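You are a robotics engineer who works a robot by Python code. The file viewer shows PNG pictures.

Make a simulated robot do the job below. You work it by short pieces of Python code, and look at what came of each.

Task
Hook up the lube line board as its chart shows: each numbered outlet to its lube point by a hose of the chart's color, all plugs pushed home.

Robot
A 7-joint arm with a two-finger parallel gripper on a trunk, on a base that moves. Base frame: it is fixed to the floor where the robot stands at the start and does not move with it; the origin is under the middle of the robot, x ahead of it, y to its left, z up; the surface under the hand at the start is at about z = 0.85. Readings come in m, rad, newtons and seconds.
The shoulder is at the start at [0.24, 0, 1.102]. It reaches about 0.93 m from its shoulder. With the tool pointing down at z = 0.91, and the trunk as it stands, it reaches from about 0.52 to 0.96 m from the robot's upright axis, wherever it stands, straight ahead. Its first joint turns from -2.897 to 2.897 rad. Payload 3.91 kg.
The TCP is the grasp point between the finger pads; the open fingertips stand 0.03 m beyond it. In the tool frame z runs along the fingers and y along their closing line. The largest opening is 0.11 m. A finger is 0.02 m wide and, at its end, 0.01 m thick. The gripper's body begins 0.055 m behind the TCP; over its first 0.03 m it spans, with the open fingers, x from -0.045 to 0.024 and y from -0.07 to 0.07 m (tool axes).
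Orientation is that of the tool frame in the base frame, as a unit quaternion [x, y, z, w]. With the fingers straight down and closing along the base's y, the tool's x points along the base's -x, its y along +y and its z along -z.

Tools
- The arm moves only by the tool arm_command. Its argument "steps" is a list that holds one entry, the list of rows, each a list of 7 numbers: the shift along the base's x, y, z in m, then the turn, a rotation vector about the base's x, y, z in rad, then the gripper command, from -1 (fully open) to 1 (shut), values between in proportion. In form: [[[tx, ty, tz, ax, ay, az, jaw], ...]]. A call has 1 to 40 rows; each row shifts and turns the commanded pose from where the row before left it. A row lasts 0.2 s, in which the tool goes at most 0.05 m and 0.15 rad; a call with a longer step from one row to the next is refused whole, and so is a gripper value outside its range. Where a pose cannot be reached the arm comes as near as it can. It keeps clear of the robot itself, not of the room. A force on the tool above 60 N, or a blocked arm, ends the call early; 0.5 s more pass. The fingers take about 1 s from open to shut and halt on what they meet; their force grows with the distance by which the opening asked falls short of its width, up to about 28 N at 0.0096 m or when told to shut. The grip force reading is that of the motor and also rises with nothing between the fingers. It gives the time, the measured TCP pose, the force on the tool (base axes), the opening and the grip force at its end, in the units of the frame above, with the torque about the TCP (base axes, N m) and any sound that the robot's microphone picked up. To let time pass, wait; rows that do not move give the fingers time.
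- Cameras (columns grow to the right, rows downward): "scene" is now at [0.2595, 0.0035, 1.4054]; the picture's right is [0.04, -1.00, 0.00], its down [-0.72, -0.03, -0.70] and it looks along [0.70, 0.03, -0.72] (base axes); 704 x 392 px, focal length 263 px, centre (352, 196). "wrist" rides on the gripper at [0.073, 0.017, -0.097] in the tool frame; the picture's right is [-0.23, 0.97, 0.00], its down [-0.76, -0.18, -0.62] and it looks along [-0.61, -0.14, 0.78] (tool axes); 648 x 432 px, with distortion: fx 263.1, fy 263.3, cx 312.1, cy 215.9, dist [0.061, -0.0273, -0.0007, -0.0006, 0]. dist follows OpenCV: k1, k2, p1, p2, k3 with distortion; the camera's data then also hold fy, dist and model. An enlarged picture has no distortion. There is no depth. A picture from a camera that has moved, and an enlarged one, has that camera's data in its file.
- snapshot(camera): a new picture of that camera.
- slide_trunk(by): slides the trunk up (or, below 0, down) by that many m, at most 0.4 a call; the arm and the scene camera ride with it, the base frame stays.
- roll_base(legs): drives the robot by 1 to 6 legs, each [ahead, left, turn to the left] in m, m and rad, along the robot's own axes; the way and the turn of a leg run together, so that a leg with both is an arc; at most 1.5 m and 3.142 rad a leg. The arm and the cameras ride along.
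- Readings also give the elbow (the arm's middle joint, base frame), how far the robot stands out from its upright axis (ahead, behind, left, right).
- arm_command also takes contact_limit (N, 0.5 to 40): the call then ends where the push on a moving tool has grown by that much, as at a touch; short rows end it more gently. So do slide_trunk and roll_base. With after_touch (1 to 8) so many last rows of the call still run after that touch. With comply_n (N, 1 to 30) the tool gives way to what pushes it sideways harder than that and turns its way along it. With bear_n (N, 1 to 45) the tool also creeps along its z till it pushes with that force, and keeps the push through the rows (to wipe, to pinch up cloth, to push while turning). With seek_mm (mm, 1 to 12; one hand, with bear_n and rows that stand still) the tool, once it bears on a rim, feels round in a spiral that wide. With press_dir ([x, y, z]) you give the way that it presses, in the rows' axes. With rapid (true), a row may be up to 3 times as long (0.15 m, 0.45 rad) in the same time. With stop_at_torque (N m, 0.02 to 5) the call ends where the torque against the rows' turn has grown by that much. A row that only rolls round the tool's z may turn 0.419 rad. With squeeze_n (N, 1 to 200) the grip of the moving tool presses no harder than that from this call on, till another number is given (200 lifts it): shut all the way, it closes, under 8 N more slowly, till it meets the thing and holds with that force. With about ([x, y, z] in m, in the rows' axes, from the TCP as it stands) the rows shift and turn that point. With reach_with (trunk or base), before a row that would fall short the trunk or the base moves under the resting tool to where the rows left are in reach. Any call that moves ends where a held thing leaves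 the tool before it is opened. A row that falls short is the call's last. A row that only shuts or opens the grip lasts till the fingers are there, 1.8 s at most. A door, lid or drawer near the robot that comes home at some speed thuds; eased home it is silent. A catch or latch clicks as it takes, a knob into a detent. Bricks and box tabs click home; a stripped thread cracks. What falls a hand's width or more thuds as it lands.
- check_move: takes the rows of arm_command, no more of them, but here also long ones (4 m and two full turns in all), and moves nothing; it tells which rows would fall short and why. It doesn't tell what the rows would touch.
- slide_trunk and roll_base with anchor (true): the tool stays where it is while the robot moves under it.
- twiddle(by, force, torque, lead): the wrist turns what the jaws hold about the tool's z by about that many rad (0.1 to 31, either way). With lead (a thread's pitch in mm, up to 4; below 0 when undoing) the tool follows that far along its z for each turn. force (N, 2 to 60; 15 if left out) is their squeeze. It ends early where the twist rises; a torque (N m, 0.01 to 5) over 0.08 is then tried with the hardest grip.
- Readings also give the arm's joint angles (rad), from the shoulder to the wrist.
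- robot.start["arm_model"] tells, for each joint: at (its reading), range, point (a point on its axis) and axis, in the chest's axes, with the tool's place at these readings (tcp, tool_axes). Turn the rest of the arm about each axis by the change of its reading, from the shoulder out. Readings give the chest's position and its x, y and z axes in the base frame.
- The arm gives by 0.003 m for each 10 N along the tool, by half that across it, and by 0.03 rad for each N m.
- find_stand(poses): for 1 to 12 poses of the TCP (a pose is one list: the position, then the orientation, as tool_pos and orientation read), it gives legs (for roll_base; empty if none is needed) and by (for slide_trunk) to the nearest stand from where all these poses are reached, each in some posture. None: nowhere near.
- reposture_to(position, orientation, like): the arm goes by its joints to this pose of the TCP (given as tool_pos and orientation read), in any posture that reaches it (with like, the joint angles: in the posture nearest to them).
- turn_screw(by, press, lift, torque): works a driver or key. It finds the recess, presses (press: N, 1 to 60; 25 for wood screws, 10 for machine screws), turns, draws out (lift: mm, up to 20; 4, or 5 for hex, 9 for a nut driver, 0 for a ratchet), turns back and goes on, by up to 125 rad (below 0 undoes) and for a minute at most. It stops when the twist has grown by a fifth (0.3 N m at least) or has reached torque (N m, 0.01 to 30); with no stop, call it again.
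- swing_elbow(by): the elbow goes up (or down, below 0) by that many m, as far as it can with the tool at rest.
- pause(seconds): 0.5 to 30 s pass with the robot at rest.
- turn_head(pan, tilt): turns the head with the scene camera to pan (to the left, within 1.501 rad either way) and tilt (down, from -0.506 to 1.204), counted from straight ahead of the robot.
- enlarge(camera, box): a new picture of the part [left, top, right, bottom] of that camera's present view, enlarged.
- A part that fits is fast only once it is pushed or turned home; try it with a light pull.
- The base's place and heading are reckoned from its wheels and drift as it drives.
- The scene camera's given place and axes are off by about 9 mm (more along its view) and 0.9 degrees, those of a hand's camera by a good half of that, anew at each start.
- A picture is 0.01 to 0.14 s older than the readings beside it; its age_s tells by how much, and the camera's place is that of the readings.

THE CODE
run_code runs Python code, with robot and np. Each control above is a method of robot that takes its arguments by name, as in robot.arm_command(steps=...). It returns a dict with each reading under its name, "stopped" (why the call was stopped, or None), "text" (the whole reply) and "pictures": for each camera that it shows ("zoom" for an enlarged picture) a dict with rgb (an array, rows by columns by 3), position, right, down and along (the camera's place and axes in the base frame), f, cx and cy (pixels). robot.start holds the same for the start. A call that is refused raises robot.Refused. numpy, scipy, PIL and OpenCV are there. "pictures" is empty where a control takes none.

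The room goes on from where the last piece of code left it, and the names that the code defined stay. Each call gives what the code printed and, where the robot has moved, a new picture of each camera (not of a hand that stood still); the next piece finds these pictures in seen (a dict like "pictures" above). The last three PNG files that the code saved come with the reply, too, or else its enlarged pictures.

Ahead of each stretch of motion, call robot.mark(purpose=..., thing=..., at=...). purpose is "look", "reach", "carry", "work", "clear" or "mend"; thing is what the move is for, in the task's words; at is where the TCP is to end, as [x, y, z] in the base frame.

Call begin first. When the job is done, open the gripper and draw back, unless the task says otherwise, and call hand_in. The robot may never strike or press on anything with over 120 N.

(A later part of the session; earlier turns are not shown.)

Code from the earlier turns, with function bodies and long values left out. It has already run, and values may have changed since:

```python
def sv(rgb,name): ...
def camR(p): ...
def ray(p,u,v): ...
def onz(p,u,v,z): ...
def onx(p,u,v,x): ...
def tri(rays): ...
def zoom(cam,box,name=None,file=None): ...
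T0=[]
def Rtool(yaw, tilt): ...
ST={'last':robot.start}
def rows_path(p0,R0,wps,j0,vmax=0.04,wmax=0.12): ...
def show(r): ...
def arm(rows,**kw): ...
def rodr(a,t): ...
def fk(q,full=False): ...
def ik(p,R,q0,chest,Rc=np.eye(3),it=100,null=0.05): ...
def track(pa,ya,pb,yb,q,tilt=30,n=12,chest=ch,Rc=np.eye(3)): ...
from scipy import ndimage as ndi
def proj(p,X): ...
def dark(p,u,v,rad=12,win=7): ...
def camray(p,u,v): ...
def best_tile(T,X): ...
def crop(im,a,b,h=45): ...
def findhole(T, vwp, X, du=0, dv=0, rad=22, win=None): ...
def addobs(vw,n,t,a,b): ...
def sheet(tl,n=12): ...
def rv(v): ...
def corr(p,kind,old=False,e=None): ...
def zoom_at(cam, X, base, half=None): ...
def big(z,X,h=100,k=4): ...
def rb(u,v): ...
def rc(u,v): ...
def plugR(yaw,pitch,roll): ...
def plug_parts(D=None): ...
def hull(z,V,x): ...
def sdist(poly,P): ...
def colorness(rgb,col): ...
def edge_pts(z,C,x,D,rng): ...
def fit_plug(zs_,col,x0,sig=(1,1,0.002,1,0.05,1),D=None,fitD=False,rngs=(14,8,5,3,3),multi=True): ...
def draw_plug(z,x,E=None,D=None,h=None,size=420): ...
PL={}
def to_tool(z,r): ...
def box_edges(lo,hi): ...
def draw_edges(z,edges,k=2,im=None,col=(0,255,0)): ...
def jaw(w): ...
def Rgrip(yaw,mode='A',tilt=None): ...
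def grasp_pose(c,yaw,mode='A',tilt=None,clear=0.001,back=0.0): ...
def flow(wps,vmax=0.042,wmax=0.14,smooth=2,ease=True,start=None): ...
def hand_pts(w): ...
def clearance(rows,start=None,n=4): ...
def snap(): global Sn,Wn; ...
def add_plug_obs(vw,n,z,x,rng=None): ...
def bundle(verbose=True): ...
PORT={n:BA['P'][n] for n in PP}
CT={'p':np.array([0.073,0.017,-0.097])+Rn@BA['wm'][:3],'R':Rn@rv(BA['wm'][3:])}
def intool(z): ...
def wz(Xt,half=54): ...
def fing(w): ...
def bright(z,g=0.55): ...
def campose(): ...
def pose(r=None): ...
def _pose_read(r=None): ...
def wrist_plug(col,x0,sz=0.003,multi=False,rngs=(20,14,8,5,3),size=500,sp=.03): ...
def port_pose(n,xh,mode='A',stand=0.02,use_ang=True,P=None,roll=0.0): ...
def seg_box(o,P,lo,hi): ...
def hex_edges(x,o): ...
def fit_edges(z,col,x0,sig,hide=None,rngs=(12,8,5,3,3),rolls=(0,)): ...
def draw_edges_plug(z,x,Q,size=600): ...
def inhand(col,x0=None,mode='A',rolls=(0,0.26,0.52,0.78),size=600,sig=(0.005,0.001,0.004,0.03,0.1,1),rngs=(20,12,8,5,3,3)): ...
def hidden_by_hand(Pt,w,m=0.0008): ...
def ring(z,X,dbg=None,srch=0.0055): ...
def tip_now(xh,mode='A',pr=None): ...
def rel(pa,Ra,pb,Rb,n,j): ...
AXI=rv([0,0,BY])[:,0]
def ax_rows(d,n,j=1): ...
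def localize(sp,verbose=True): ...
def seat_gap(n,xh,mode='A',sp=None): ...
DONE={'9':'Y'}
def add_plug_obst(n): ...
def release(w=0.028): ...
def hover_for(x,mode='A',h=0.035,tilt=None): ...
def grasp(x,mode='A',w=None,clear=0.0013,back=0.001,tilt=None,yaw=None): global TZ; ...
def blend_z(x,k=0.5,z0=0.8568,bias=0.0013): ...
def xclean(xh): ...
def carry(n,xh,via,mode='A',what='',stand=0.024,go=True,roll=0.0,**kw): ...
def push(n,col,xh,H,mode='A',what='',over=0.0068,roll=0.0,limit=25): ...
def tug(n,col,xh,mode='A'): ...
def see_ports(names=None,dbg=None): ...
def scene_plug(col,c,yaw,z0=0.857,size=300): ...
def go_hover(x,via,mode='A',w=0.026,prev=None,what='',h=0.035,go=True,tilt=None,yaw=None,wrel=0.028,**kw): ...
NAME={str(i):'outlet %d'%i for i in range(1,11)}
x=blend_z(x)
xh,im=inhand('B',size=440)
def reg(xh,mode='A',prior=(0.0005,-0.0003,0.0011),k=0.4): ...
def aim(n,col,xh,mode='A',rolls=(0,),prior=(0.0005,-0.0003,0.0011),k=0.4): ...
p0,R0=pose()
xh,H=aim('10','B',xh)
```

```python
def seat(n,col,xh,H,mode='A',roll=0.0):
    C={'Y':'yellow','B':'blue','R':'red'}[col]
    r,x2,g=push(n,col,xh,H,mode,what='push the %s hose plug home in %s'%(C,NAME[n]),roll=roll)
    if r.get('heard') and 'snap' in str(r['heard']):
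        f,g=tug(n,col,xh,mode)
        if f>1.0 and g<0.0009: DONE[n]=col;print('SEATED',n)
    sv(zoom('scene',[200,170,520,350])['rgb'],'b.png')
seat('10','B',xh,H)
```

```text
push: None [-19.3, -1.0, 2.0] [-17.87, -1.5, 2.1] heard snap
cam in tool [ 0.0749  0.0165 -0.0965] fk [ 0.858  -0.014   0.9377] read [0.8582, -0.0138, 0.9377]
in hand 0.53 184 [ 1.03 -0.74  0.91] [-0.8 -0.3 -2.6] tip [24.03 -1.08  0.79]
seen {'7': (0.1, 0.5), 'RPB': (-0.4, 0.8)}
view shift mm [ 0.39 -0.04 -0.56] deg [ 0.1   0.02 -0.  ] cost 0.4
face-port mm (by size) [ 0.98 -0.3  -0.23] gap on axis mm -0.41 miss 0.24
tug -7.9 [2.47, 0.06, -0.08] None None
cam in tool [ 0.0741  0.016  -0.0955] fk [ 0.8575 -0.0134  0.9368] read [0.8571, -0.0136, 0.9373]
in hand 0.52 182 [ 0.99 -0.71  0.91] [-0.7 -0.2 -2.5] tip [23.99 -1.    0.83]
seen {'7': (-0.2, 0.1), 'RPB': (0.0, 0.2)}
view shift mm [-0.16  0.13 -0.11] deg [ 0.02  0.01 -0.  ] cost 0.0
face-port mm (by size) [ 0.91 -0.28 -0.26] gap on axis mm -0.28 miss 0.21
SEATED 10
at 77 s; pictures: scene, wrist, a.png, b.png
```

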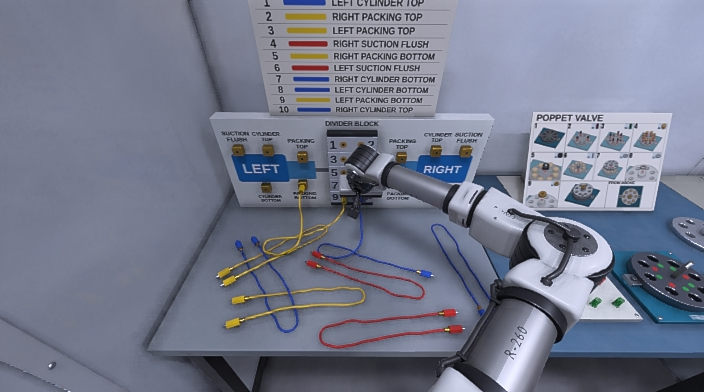

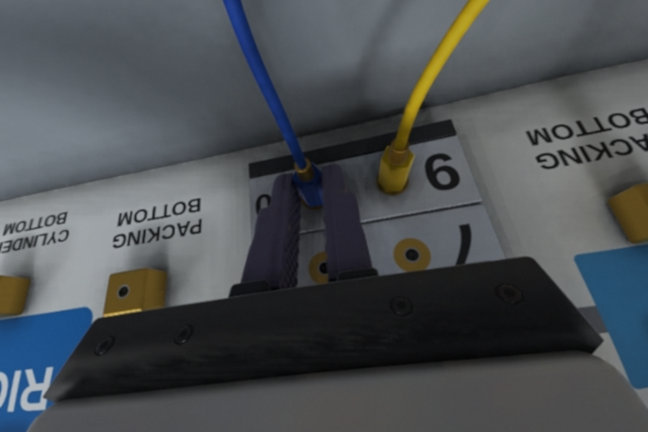

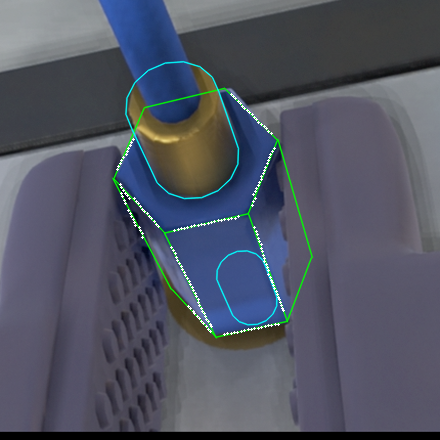

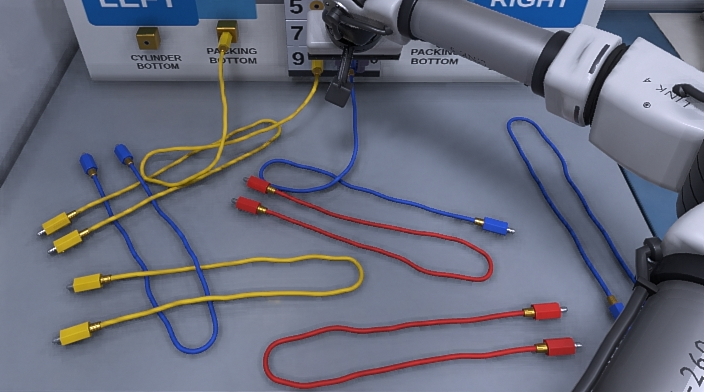

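```python
Tc=[corr(t,'S',True) for t in T0]
for n,c,y in [('B3a',[0.553,-0.283,0.857],-162),('B3b',[0.556,-0.316,0.857],-160)]:
    m,t,u,v=best_tile(Tc,np.array(c));cc,x,D,E,ne=fit_plug([t],'B',[*c,np.radians(y),0,0],sig=(1,1,1e-4,1,.02,.02),multi=False,rngs=(24,16,10,5,3));PL[n]=x;print(n,cc,ne,x[:3],np.degrees(x[3]))
x=PL['B3a']
rows=go_hover(x,[([0.70,-0.15,1.04],Rgrip(np.radians(-80)))],w=0.024,prev='10',what='first plug of the blue hose for RIGHT CYLINDER BOTTOM')
x,im=wrist_plug('B',x,sz=0.01,size=400);sv(im,'a.png');print(blend_z(x)[:3],PL['B3a'][:3])
```

```text
B3a 0.20655730724082624 61 [ 0.5491 -0.2815  0.857 ] -169.26912289861306
B3b 0.2882673054598136 61 [ 0.5557 -0.316   0.857 ] -169.1278695527503
27 [('block', (0.0309, 0)), ('plug9', (0.0323, 0)), ('table', (0.036, 24)), ('board', (0.0524, 0))] every row is in reach
released 0.0286 [0.1, -0.6, -0.5] None
{'stopped': None, 'time': 83.5, 'tool_pos': [0.5641, -0.2791, 0.9167], 'orientation': [0.962, 0.09, -0.258, 0.023], 'contact_force': [0.3, 0.6, 0.0], 'moment': [-0.02, 0.0, 0.01], 'width': 0.0245, 'grip_force': 0.0, 'joint angles': [1.438, 1.871, -1.838, 1.81, -1.264, 1.77, 0.122], 'elbow': [0.3289, -0.333, 1.2001]}
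{"joints allow a turn about the tool's z of": [1.571, -3.142]}
cam in tool [ 0.0723  0.0197 -0.0957] fk [ 0.5622 -0.2797  0.9162] read [0.5641, -0.2791, 0.9167]
plug 0.104 149 [ 0.547 -0.283  0.854] [-169.3    0.5    0.1]
[ 0.5495 -0.283   0.8561] [ 0.5491 -0.2815  0.857 ]
at 83 s; pictures: scene, wrist, a.png
```

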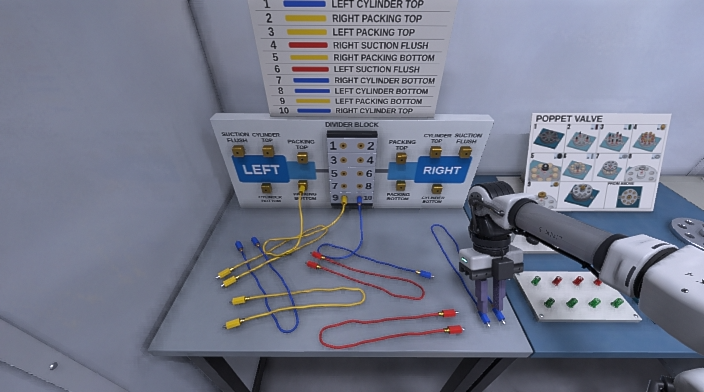

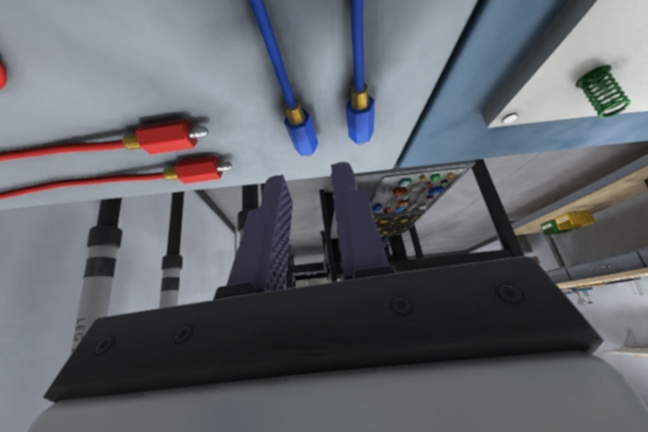

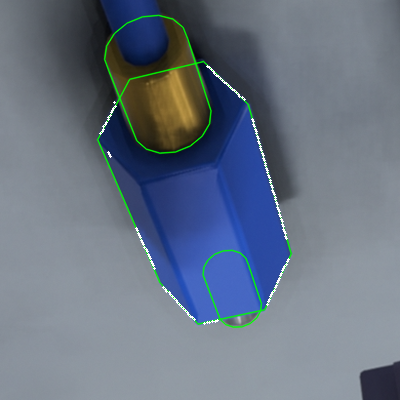

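```python
sv(bright(zoom('wrist',[360,155,480,250]),0.7)['rgb'][::-1,::-1],'b.png')
x=blend_z(x);ok=grasp(x)
xh,im=inhand('B',size=440);sv(im,'a.png')
sv(bright(zoom('wrist',[345,190,490,280]),0.7)['rgb'][::-1,::-1],'c.png')
```

```text
4 [('table', (0.0004, 3)), ('fitRSF', (0.1416, 3)), ('fitRCT', (0.1528, 3)), ('board', (0.1593, 2))]
width 0.0145 grip 28.0 force [-0.1, -0.1, 0.2]
cam in tool [ 0.0735  0.0164 -0.0952] fk [ 0.5645 -0.2766  0.8809] read [0.5654, -0.2778, 0.8828]
in hand 0.59 196 [ 4.49 -1.02 -0.28] [-0.   1.3  1.5] tip [27.49 -1.02  0.24]
at 86 s; pictures: scene, wrist, b.png, a.png, c.png
```

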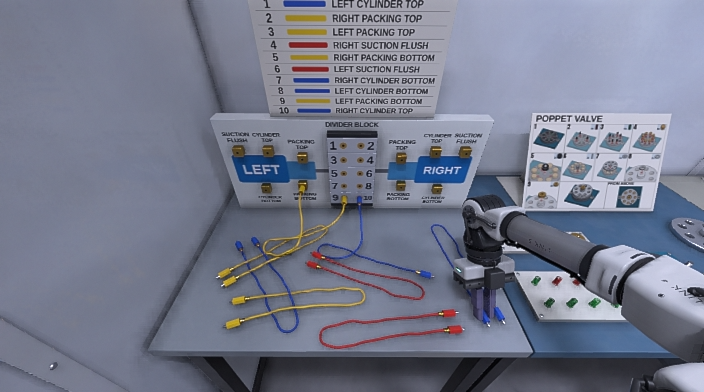

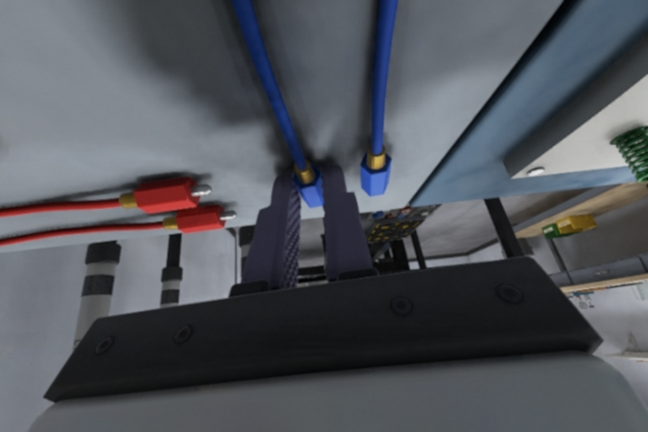

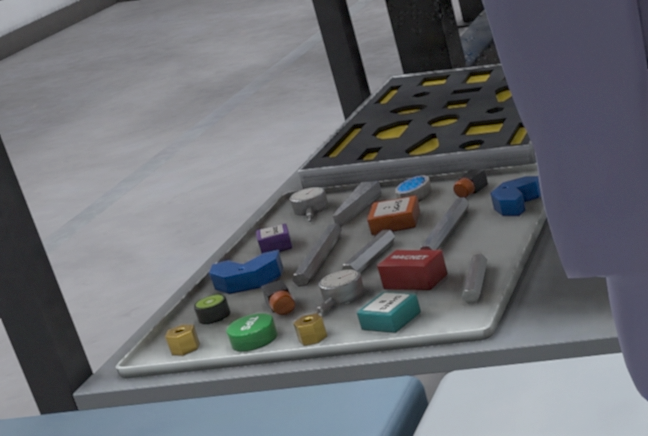

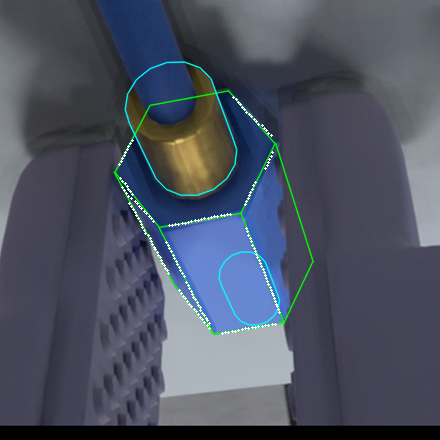

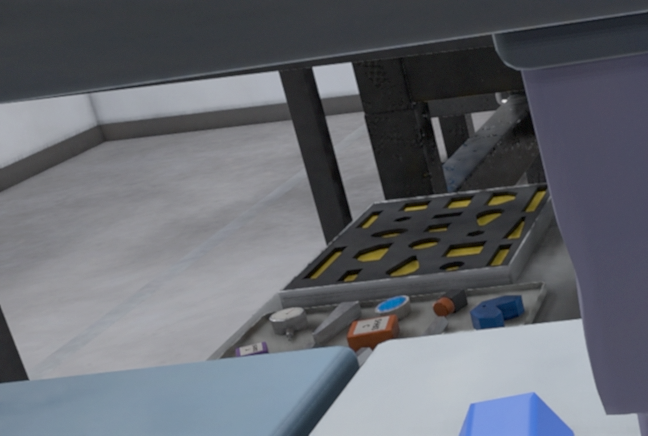

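```python
xh=reg(xh,k=0.2);xh[4]=0;p0,R0=pose()
rows=carry('RCB',xh,[(p0+[0.005,0.0,0.07],Rgrip(np.radians(-155))),(np.array([0.66,-0.265,1.05]),Rgrip(np.radians(-80))),(np.array([0.76,-0.25,1.01]),Rgrip(np.radians(-12)))],what='blue hose plug to RIGHT CYLINDER BOTTOM')
xh,H=aim('RCB','B',xh,k=0.2)
```

```text
24 [('table', (0.0393, 0)), ('fitRCB', (0.0416, 22)), ('fitRCT', (0.0566, 22)), ('fitRSF', (0.0575, 22))] every row is in reach
{'stopped': None, 'time': 91.4, 'tool_pos': [0.8235, -0.2451, 0.9637], 'orientation': [-0.002, 0.965, 0.001, 0.263], 'contact_force': [0.4, 0.5, 0.0], 'moment': [0.01, -0.03, 0.01], 'width': 0.0145, 'grip_force': 28.0, 'joint angles': [1.325, 1.635, -1.539, 1.648, -1.695, 1.098, -2.758], 'elbow': [0.367, -0.333, 1.1269]}
{"joints allow a turn about the tool's z of": [6.283, -0.175]}
cam in tool [ 0.075   0.0155 -0.096 ] fk [ 0.8217 -0.2462  0.9629] read [0.8235, -0.2451, 0.9637]
in hand 0.53 179 [ 2.44 -0.61  0.68] [ 0.2  0.5 -0.3] tip [25.44 -0.52  0.9 ]
used [ 1.09 -0.43  1.41]
seen {'RPB': (-0.8, 0.2)}
seen {'RCB': (-0.7, 0.2)}
view shift mm [-0.04  0.59 -0.12] deg [0.02 0.01 0.03] cost 0.1
tip - hole mm [-24.94   0.44  -0.18]
at 91 s; pictures: scene, wrist, a.png
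```

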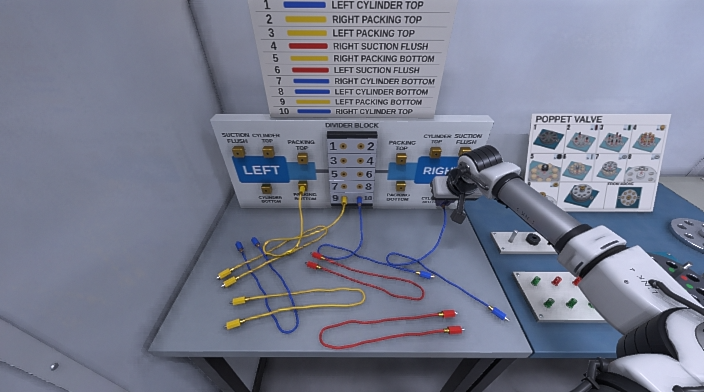

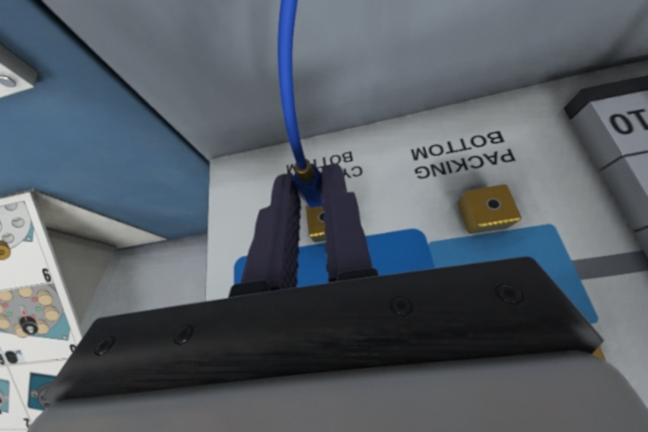

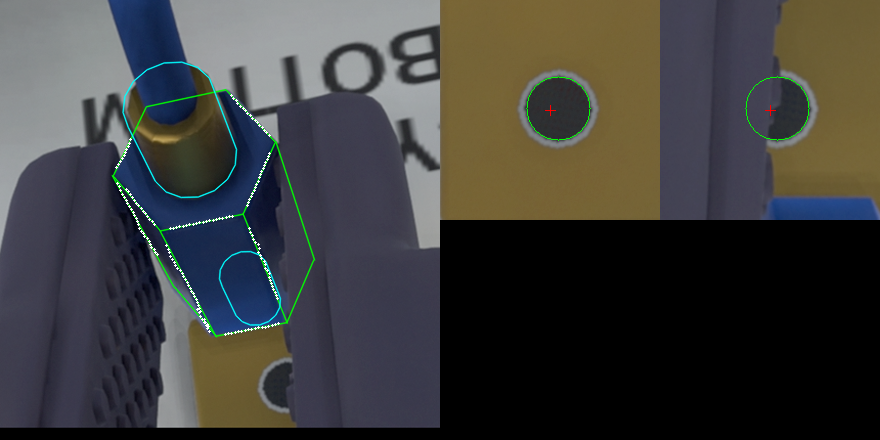

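```python
seat('RCB','B',xh,H)
```

```text
push: None [-14.5, 2.0, 0.1] [-14.36, 2.95, -0.5] heard snap
cam in tool [ 0.074   0.0162 -0.0955] fk [ 0.8593 -0.2466  0.9637] read [0.8591, -0.2462, 0.9644]
in hand 0.53 175 [ 2.18 -0.55  0.81] [0.4 0.7 0.3] tip [25.18 -0.37  1.09]
seen {'RPB': (-0.4, -0.3)}
view shift mm [-0.08  0.29  0.24] deg [ 0.01 -0.01  0.02] cost 0.1
face-port mm (by size) [ 2.   -0.04 -0.74] gap on axis mm -0.64 miss 0.11
tug -6.6 [1.88, 1.77, -0.12] None None
cam in tool [ 0.0738  0.0169 -0.0951] fk [ 0.8589 -0.2449  0.964 ] read [0.8587, -0.2462, 0.9639]
in hand 0.51 172 [ 2.05 -0.49  0.88] [0.7 0.7 0.4] tip [25.05 -0.21  1.15]
seen {'RPB': (0.3, -0.1)}
view shift mm [ 0.11 -0.15  0.03] deg [-0.   -0.   -0.01] cost 0.0
face-port mm (by size) [ 2.52  0.33 -0.95] gap on axis mm -0.85 miss 0.52
SEATED RCB
at 96 s; pictures: scene, wrist, a.png, b.png
```

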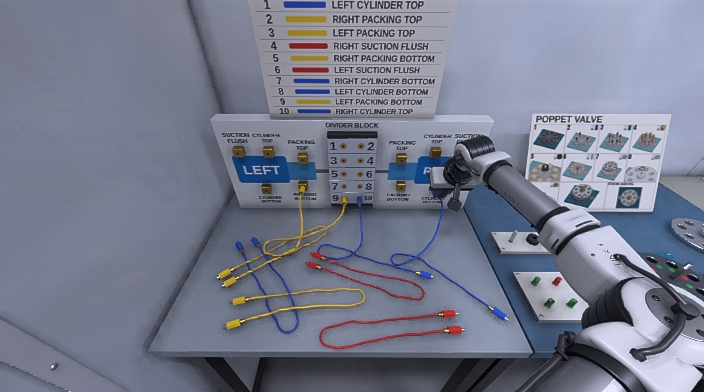

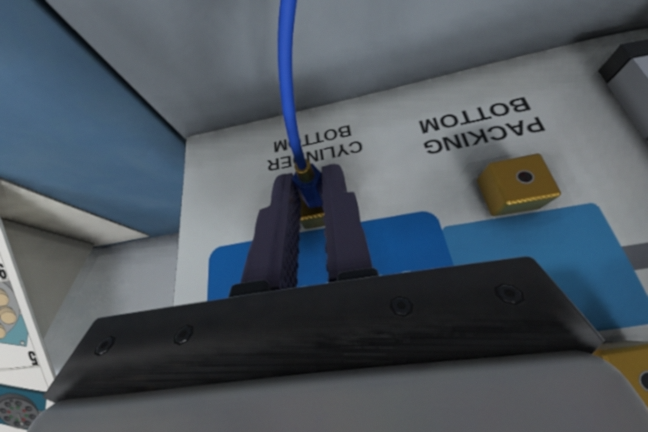

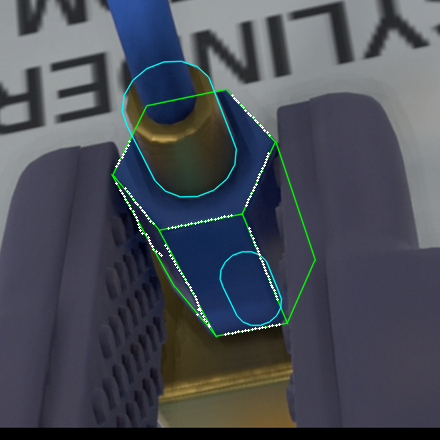

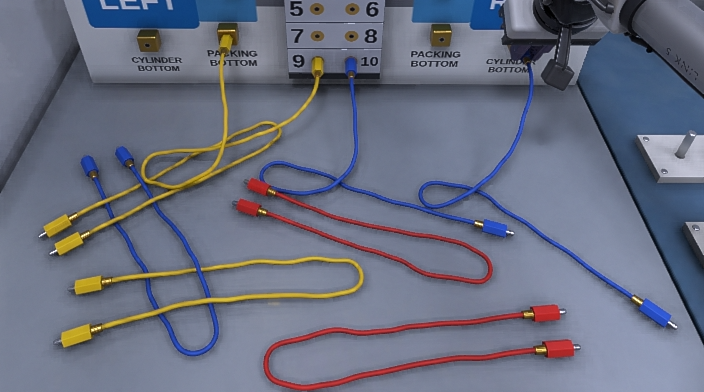

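```python
def sxy(u,v,box=(200,170,520,350),z=0.857):
    """pixel of the enlarged table picture -> place on the table"""
    k=max((box[2]-box[0])/704,(box[3]-box[1])/392);cu,cv=(box[0]+box[2])/2,(box[1]+box[3])/2
    return onz(corr(Sn,'S'),cu+(u-352)*k,cv+(v-196)*k,z)
def splug(col,c,t,**kw):
    a,b=sxy(*c),sxy(*t);return scene_plug(col,a,np.arctan2(b[1]-a[1],b[0]-a[0]),**kw)
x,im=splug('B',(495,228),(513,233));PL['B2a']=x
rows=go_hover(x,[([0.73,-0.21,1.02],Rgrip(np.radians(-55)))],w=0.026,prev='RCB',what='free plug of the blue hose from outlet 10')
x,im2=wrist_plug('B',x,sz=0.01,size=300);sv(np.hstack([im,im2]),'a.png');print(blend_z(x)[:3],PL['B2a'][:3])
```

```text
scene plug 0.27 50 [ 0.6553 -0.1765  0.857 ] [-107.8    0.     0.7]
19 [('table', (0.036, 16)), ('fitRCB', (0.0439, 0)), ('fitRCT', (0.044, 0)), ('fitRSF', (0.048, 0))] every row is in reach
released 0.0288 [0.8, 0.1, 0.1] None
{'stopped': None, 'time': 100.5, 'tool_pos': [0.6612, -0.1626, 0.9183], 'orientation': [0.783, 0.568, -0.208, 0.148], 'contact_force': [-0.4, 0.2, 0.8], 'moment': [0.01, 0.01, 0.0], 'width': 0.0266, 'grip_force': 0.1, 'joint angles': [1.124, 1.852, -1.778, 1.963, -1.6, 1.747, -0.443], 'elbow': [0.4285, -0.2881, 1.1925]}
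{"joints allow a turn about the tool's z of": [3.491, -2.443]}
cam in tool [ 0.0721  0.017  -0.0958] fk [ 0.6614 -0.1639  0.9185] read [0.6612, -0.1626, 0.9183]
plug 0.099 144 [ 0.6539 -0.1798  0.8548] [-107.8    1.     0.5]
[ 0.6548 -0.1781  0.8565] [ 0.6553 -0.1765  0.857 ]
at 101 s; pictures: scene, wrist, a.png
```

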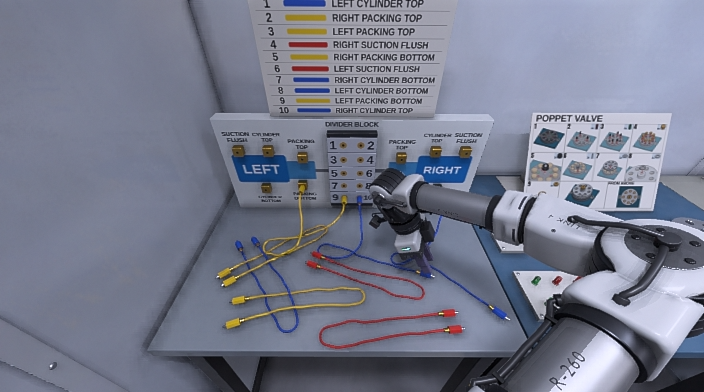

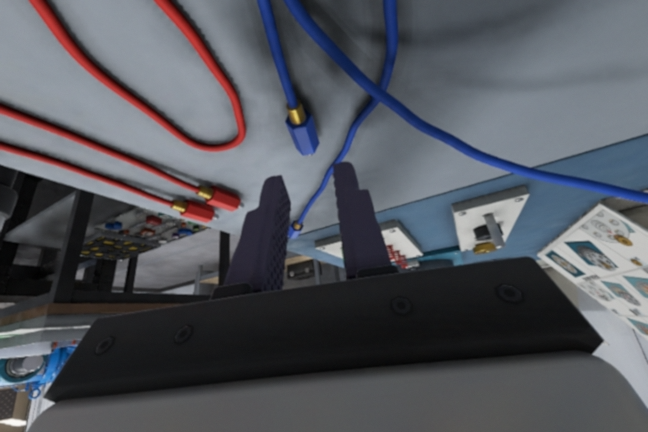

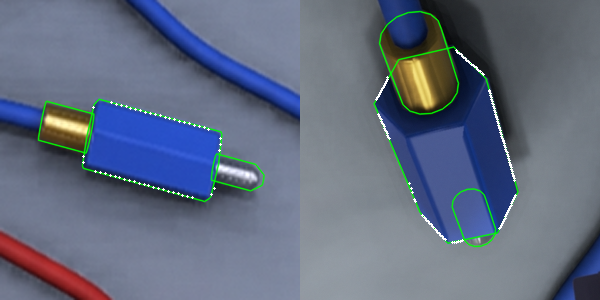

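```python
x=blend_z(x);ok=grasp(x,w=0.024)
xh,im=inhand('B',size=440);sv(im,'c.png')
if ok and abs(xh[3])<0.06 and abs(xh[4])<0.08:
    xh=reg(xh,k=0.2);xh[4]*=0.5;p0,R0=pose()
    rows=carry('RCT',xh,[(p0+[-0.005,0.0,0.07],Rgrip(np.radians(-98))),(np.array([0.71,-0.2,1.07]),Rgrip(np.radians(-30)))],what='blue hose plug to RIGHT CYLINDER TOP')
    xh,H=aim('RCT','B',xh,k=0.2)
```

```text
4 [('table', (0.0008, 3)), ('plug10', (0.0948, 3)), ('plug9', (0.1098, 3)), ('block', (0.113, 0))]
width 0.0147 grip 27.9 force [0.5, -0.1, 0.5]
cam in tool [ 0.0737  0.0166 -0.0968] fk [ 0.6582 -0.1623  0.8809] read [0.6574, -0.1615, 0.8808]
in hand 0.58 201 [ 0.75 -0.59  1.18] [ 0.6 -0.1  3.1] tip [23.75 -0.36  1.12]
17 [('table', (0.04, 0)), ('fitRCT', (0.0407, 15)), ('board', (0.0589, 15)), ('fitRSF', (0.0637, 15))] every row is in reach
{'stopped': None, 'time': 107.0, 'tool_pos': [0.825, -0.2186, 1.0885], 'orientation': [-0.001, 0.966, 0.003, 0.26], 'contact_force': [0.4, 0.4, -0.2], 'moment': [0.02, 0.02, 0.02], 'width': 0.0146, 'grip_force': 28.1, 'joint angles': [1.267, 1.775, -1.351, 1.585, -1.55, 1.293, -2.758], 'elbow': [0.3866, -0.3189, 1.1815]}
{"joints allow a turn about the tool's z of": [5.76, -0.175]}
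cam in tool [ 0.0738  0.0169 -0.0982] fk [ 0.8246 -0.2192  1.0883] read [0.825, -0.2186, 1.0885]
in hand 0.55 192 [-1.59 -0.57  2.31] [ 0.2 -0.4 -1.4] tip [21.41 -0.47  2.14]
used [ 0.06 -0.8   1.41]
seen {'4': (0.9, 0.9), '6': (1.0, 0.8), '7': (1.3, 0.5), '8': (1.0, 0.6), 'RPT': (0.6, 0.9), 'RSF': (0.1, 1.1), 'RPB': (0.6, 0.6)}
seen {'RCT': (0.4, 1.3)}
view shift mm [ 0.46 -0.41 -1.46] deg [ 0.03 -0.05 -0.01] cost 1.6
tip - hole mm [-24.01  -2.88  -0.65]
at 107 s; pictures: scene, wrist, c.png, a.png
```

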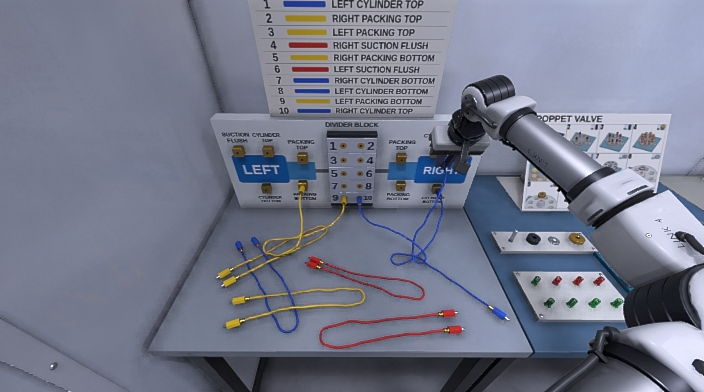

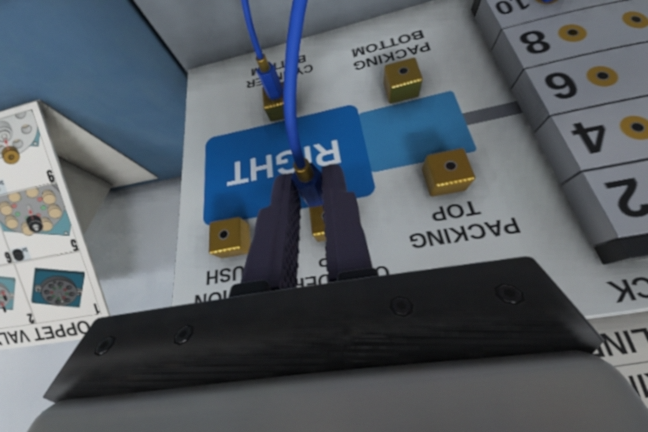

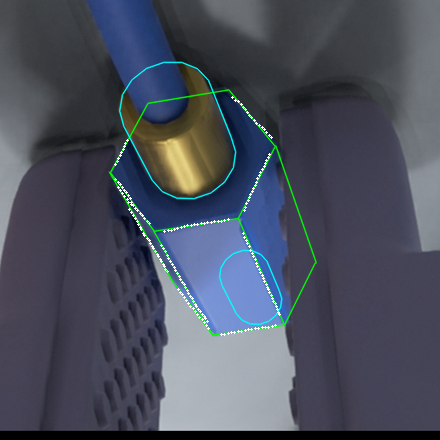

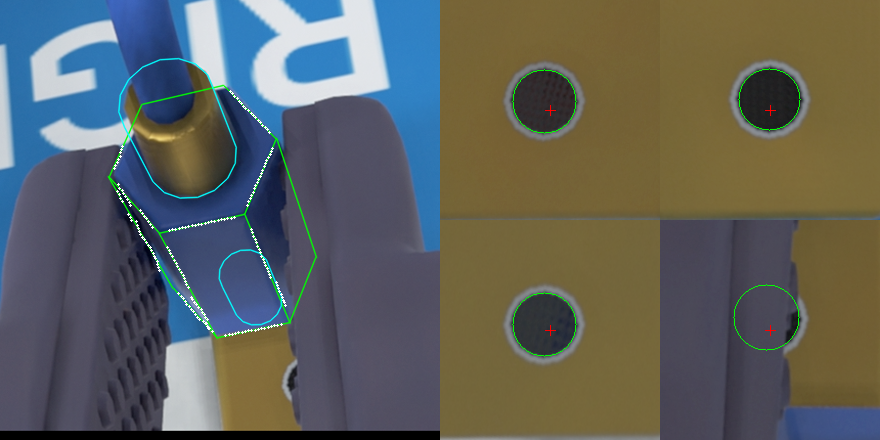

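```python
xh[:3]=[-0.0006,-0.0006,0.0017]
seat('RCT','B',xh,H)
```

```text
push: None [-16.9, -1.3, -2.6] [-16.76, -1.3, -1.45] heard snap
cam in tool [ 0.0727  0.0169 -0.0968] fk [ 0.8596 -0.2156  1.0892] read [0.8593, -0.2163, 1.0886]
in hand 0.55 188 [-0.1  -0.31  1.6 ] [2.  0.2 1.7] tip [22.88  0.5   1.66]
seen {'RPT': (0.2, 0.5), 'RSF': (-0.2, 0.7), 'RPB': (0.0, 0.5)}
view shift mm [ 0.37 -0.07 -0.64] deg [ 0.04  0.06 -0.  ] cost 0.3
face-port mm (by size) [ 1.49  0.48 -0.39] gap on axis mm -0.98 miss 0.56
tug -7.5 [2.23, -1.6, 0.04] None None
cam in tool [ 0.0729  0.0176 -0.0968] fk [ 0.8596 -0.2141  1.0893] read [0.8605, -0.2162, 1.0886]
in hand 0.53 188 [-0.02 -0.35  1.56] [1.8 0.1 1.5] tip [22.97  0.35  1.61]
seen {'RPT': (-0.2, 1.7), 'RSF': (1.0, 1.7), 'RPB': (-0.2, 2.3)}
view shift mm [-0.96 -0.19 -1.04] deg [ 0.03  0.03 -0.04] cost 0.7
face-port mm (by size) [ 1.59  0.42 -0.5 ] gap on axis mm -0.84 miss 0.52
SEATED RCT
at 111 s; pictures: scene, wrist, a.png, b.png
```

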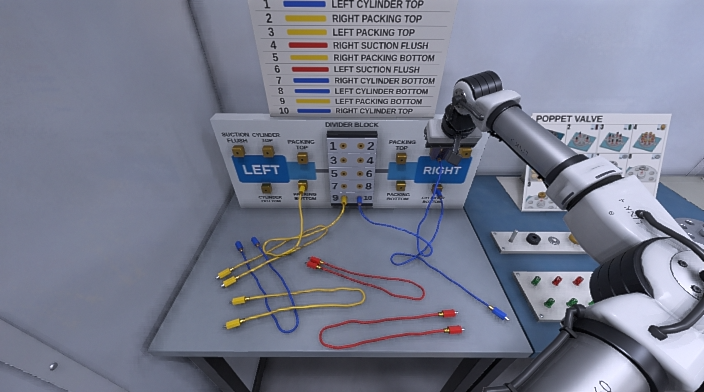

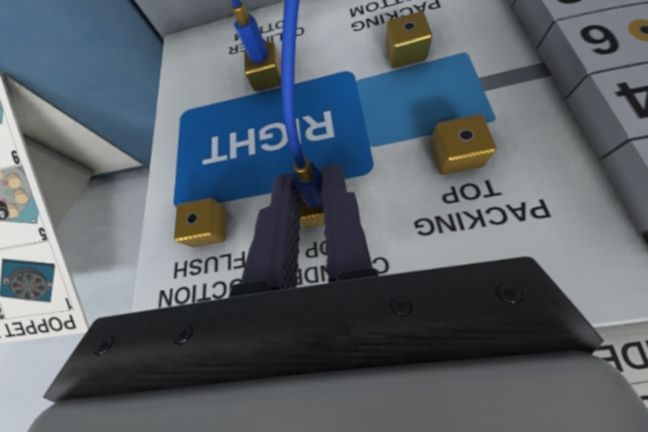

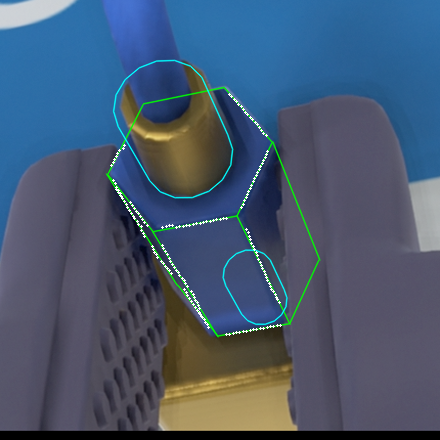

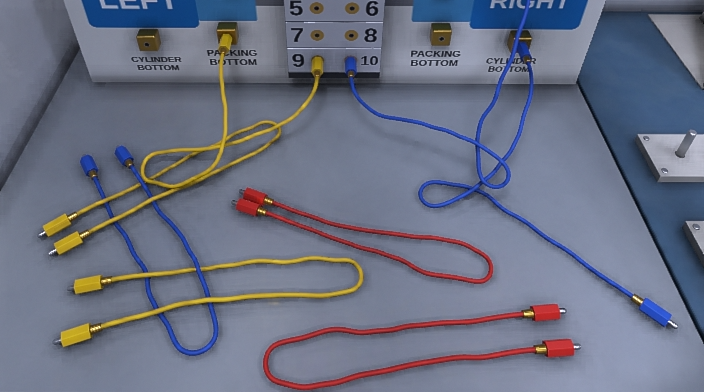

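```python
x,im=splug('B',(655,311),(676,328));PL['B3b']=x
rows=go_hover(x,[([0.68,-0.26,1.08],Rgrip(np.radians(-70)))],w=0.028,prev='RCT',what='free plug of the blue hose from RIGHT CYLINDER BOTTOM')
x,im2=wrist_plug('B',x,sz=0.01,size=300);sv(np.hstack([im,im2]),'a.png');print(blend_z(x)[:3],PL['B3b'][:3])
```

```text
scene plug 0.29 64 [ 0.5584 -0.318   0.857 ] [-134.5    0.     2.8]
22 [('table', (0.036, 19)), ('fitRCT', (0.0424, 0)), ('board', (0.0513, 0)), ('fitRSF', (0.0598, 0))] every row is in reach
released 0.0286 [0.0, 0.0, -0.4] None
{'stopped': None, 'time': 116.7, 'tool_pos': [0.5668, -0.3059, 0.9159], 'orientation': [0.892, 0.372, -0.236, 0.103], 'contact_force': [0.4, 0.1, 0.5], 'moment': [-0.01, -0.01, -0.02], 'width': 0.0286, 'grip_force': 0.1, 'joint angles': [1.489, 1.876, -1.808, 1.948, -1.559, 1.73, -0.365], 'elbow': [0.3094, -0.3355, 1.1999]}
{"joints allow a turn about the tool's z of": [3.316, -2.618]}
cam in tool [ 0.0736  0.0193 -0.0957] fk [ 0.5663 -0.307   0.9151] read [0.5668, -0.3059, 0.9159]
plug 0.081 178 [ 0.5576 -0.3195  0.8543] [-135.     0.2    2.4]
[ 0.5594 -0.3181  0.8562] [ 0.5584 -0.318   0.857 ]
at 117 s; pictures: scene, wrist, a.png
```

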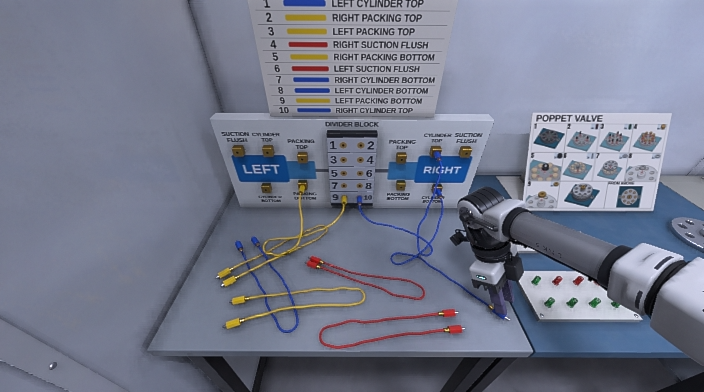

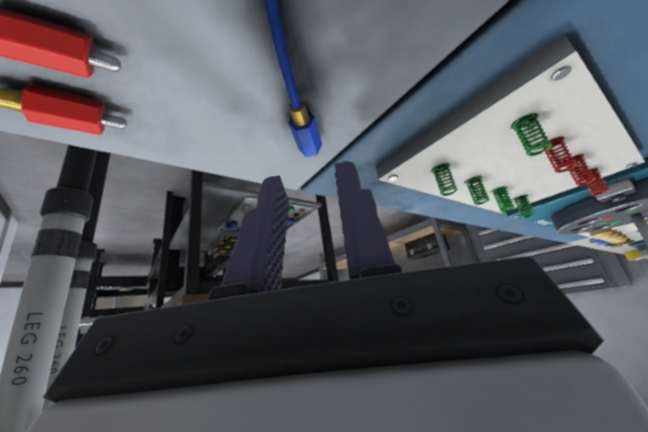

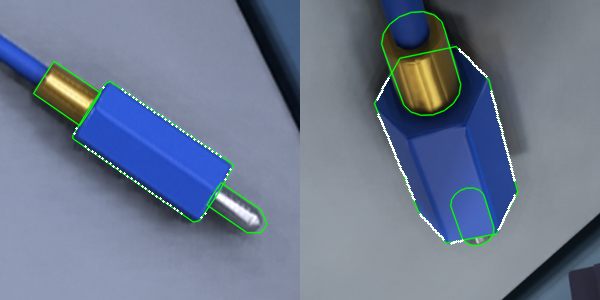

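```python
x=blend_z(x);ok=grasp(x)
xh,im=inhand('B',size=440);sv(im,'c.png')
if ok and abs(xh[3])<0.06 and abs(xh[4])<0.08:
    xh=reg(xh,k=0.3);xh[4]*=0.5;p0,R0=pose()
    rows=carry('7',xh,[(p0+[0.0,0.01,0.07],Rgrip(np.radians(-120))),(np.array([0.62,-0.16,1.04]),Rgrip(np.radians(-55))),(np.array([0.71,0.0,1.03]),Rgrip(np.radians(-8)))],what='blue hose plug to outlet 7')
    xh,H=aim('7','B',xh,k=0.35)
```

```text
4 [('table', (0.0005, 3)), ('plugRCT', (0.1057, 3)), ('plugRCB', (0.1353, 2)), ('fitRCT', (0.1522, 3))]
width 0.0146 grip 28.0 force [0.7, -1.1, -0.4]
cam in tool [ 0.0715  0.018  -0.0934] fk [ 0.5687 -0.3074  0.8818] read [0.5699, -0.3055, 0.883]
in hand 0.6 191 [ 1.38 -0.54  0.3 ] [-0.5 -0.3  2. ] tip [24.38 -0.74  0.18]
22 [('plug9', (0.0314, 20)), ('table', (0.0358, 0)), ('plug10', (0.0368, 20)), ('block', (0.0389, 20))] every row is in reach
{'stopped': None, 'time': 123.7, 'tool_pos': [0.8217, 0.0348, 0.9814], 'orientation': [-0.002, 0.965, 0.0, 0.262], 'contact_force': [0.5, 0.2, -0.6], 'moment': [-0.03, 0.01, -0.01], 'width': 0.0146, 'grip_force': 28.1, 'joint angles': [0.902, 1.744, -1.55, 1.874, -1.859, 1.262, -2.073], 'elbow': [0.4926, -0.2474, 1.1663]}
{"joints allow a turn about the tool's z of": [5.585, -0.873]}
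cam in tool [ 0.0727  0.0159 -0.095 ] fk [0.8218 0.033  0.981 ] read [0.8217, 0.0348, 0.9814]
in hand 0.5 168 [ 1.56 -0.45  0.07] [ 0.6  0.3 -0.2] tip [24.56 -0.2   0.19]
used [ 0.75 -0.34  0.51]
seen {'RPB': (0.9, 0.4)}
seen {'7': (-0.4, 0.2)}
view shift mm [-1.11  0.58  0.24] deg [ 0.03  0.01 -0.05] cost 0.6
tip - hole mm [-24.01   2.5    0.28]
at 124 s; pictures: scene, wrist, c.png, a.png
```

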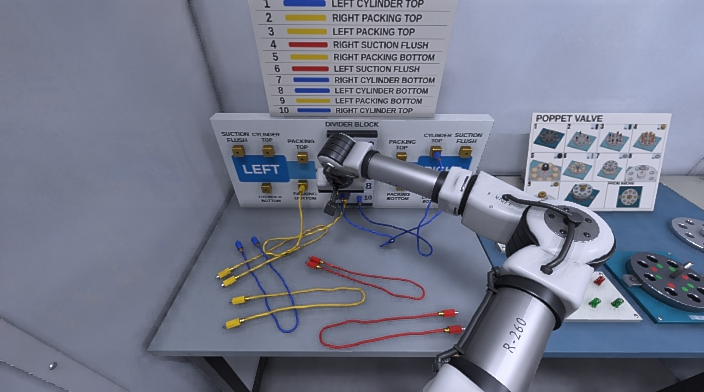

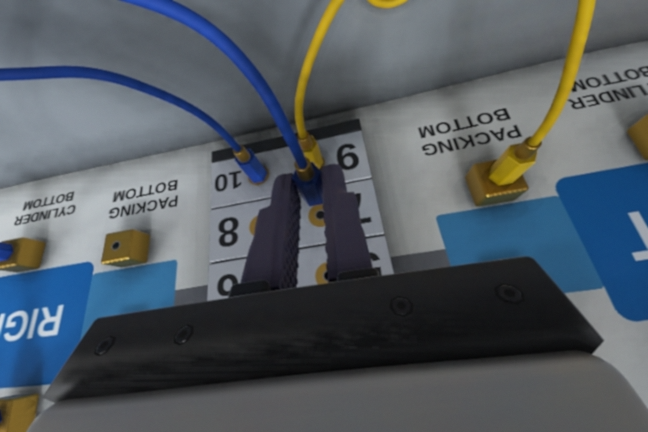

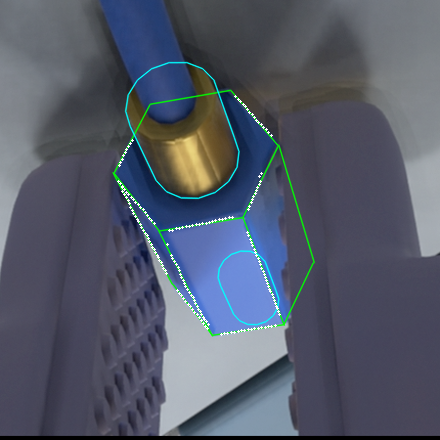

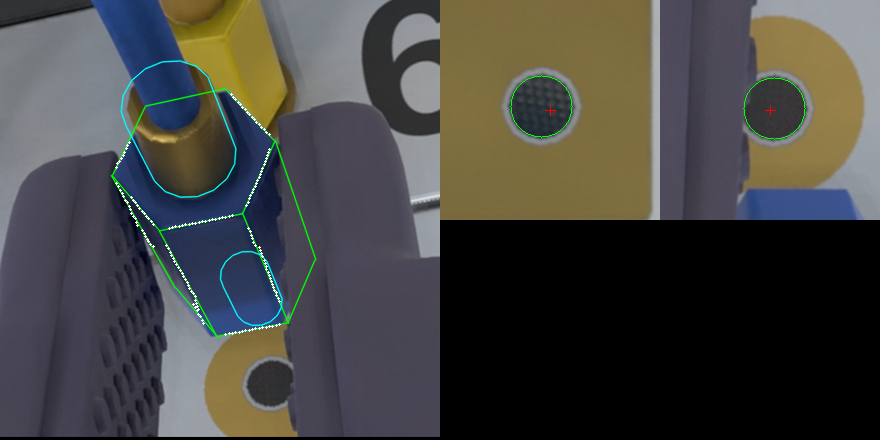

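```python
seat('7','B',xh,H)
```

```text
push: None [-16.0, 0.5, -0.8] [-16.56, -0.09, -0.28] heard snap
cam in tool [ 0.0749  0.0161 -0.0964] fk [0.8582 0.0326 0.9825] read [0.8579, 0.0324, 0.9826]
in hand 0.46 172 [ 2.64 -0.41 -0.46] [1.5 0.3 2.1] tip [25.63  0.17 -0.34]
seen {'8': (-0.7, 0.0), 'LPT': (0.4, 0.7), 'RPB': (-1.6, 0.1)}
view shift mm [ 1.    0.26 -0.58] deg [0.01 0.   0.01] cost 0.6
face-port mm (by size) [ 2.78  0.33 -1.12] gap on axis mm -0.88 miss 0.55
tug -7.4 [2.3, 2.77, -0.74] None None
cam in tool [ 0.0733  0.0158 -0.095 ] fk [0.8572 0.0319 0.9819] read [0.8574, 0.0323, 0.9821]
in hand 0.48 164 [ 2.76 -0.53 -0.53] [1.  0.3 1.3] tip [25.75 -0.14 -0.42]
seen {'7': (-2.3, 2.7), '8': (0.5, 0.6), 'LPT': (-0.7, 0.1), 'RPB': (1.5, 0.7)}
view shift mm [-0.99  0.36  0.1 ] deg [-0.02  0.1  -0.06] cost 31.6
face-port mm (by size) [ 2.94  0.26 -1.23] gap on axis mm -0.73 miss 0.51
SEATED 7
at 128 s; pictures: scene, wrist, a.png, b.png
```

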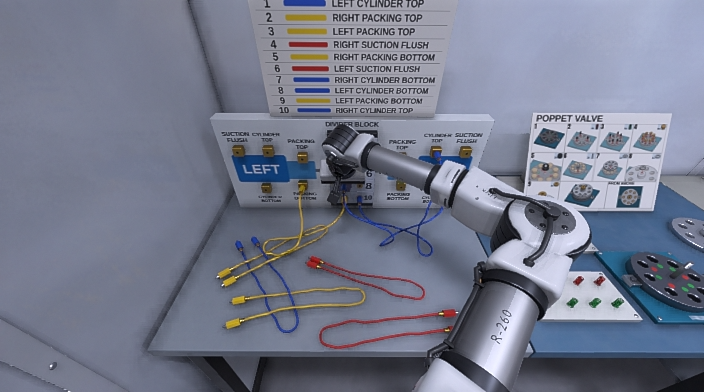

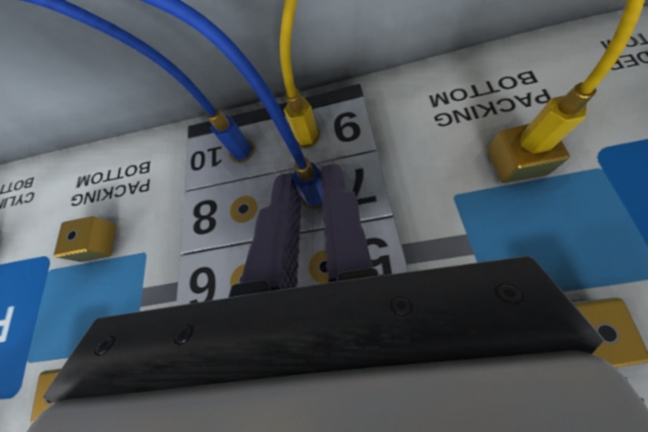

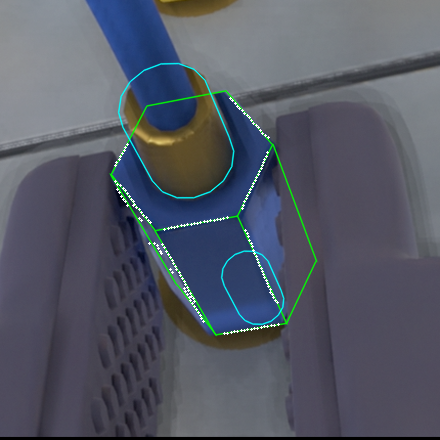

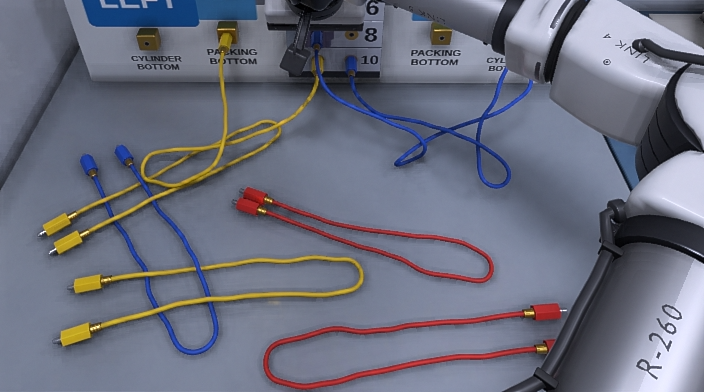

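```python
def seat_gap(n,xh,mode='A',sp=None):
    sp=sp or {k:v for k,v in see_ports().items() if k!=n}
    fw,bw,Rl=localize(sp) if sp else (lambda X:X,lambda X:X,np.eye(3));tip=fw(tip_now(xh,mode));o=fw(corr(Wn,'W')['position'])
    p,R=pose();ax=Rl@R@Rgrip(0,mode).T@plugR(xh[3],xh[4],0)[:,0];face=tip-0.010*ax;d=(face-o)/np.linalg.norm(face-o)
    X,e=tri([(o,d),(PORT[n],AXI)]);g=(PORT[n]-X)@AXI
    if mode=='B': g=(PORT[n]-X)@AXI
    print('face-port mm (by size)',((face-PORT[n])*1000).round(2),'gap on axis mm',round(g*1000,2),'miss',round(e[0]*2000,2));return g
sv(zoom('scene',[212,222,335,290])['rgb'],'a.png');sv(zoom('scene',[212,272,335,340])['rgb'],'b.png');sv(zoom('scene',[280,235,397,300])['rgb'],'c.png')
```

```text
at 128 s; pictures: a.png, b.png, c.png
```

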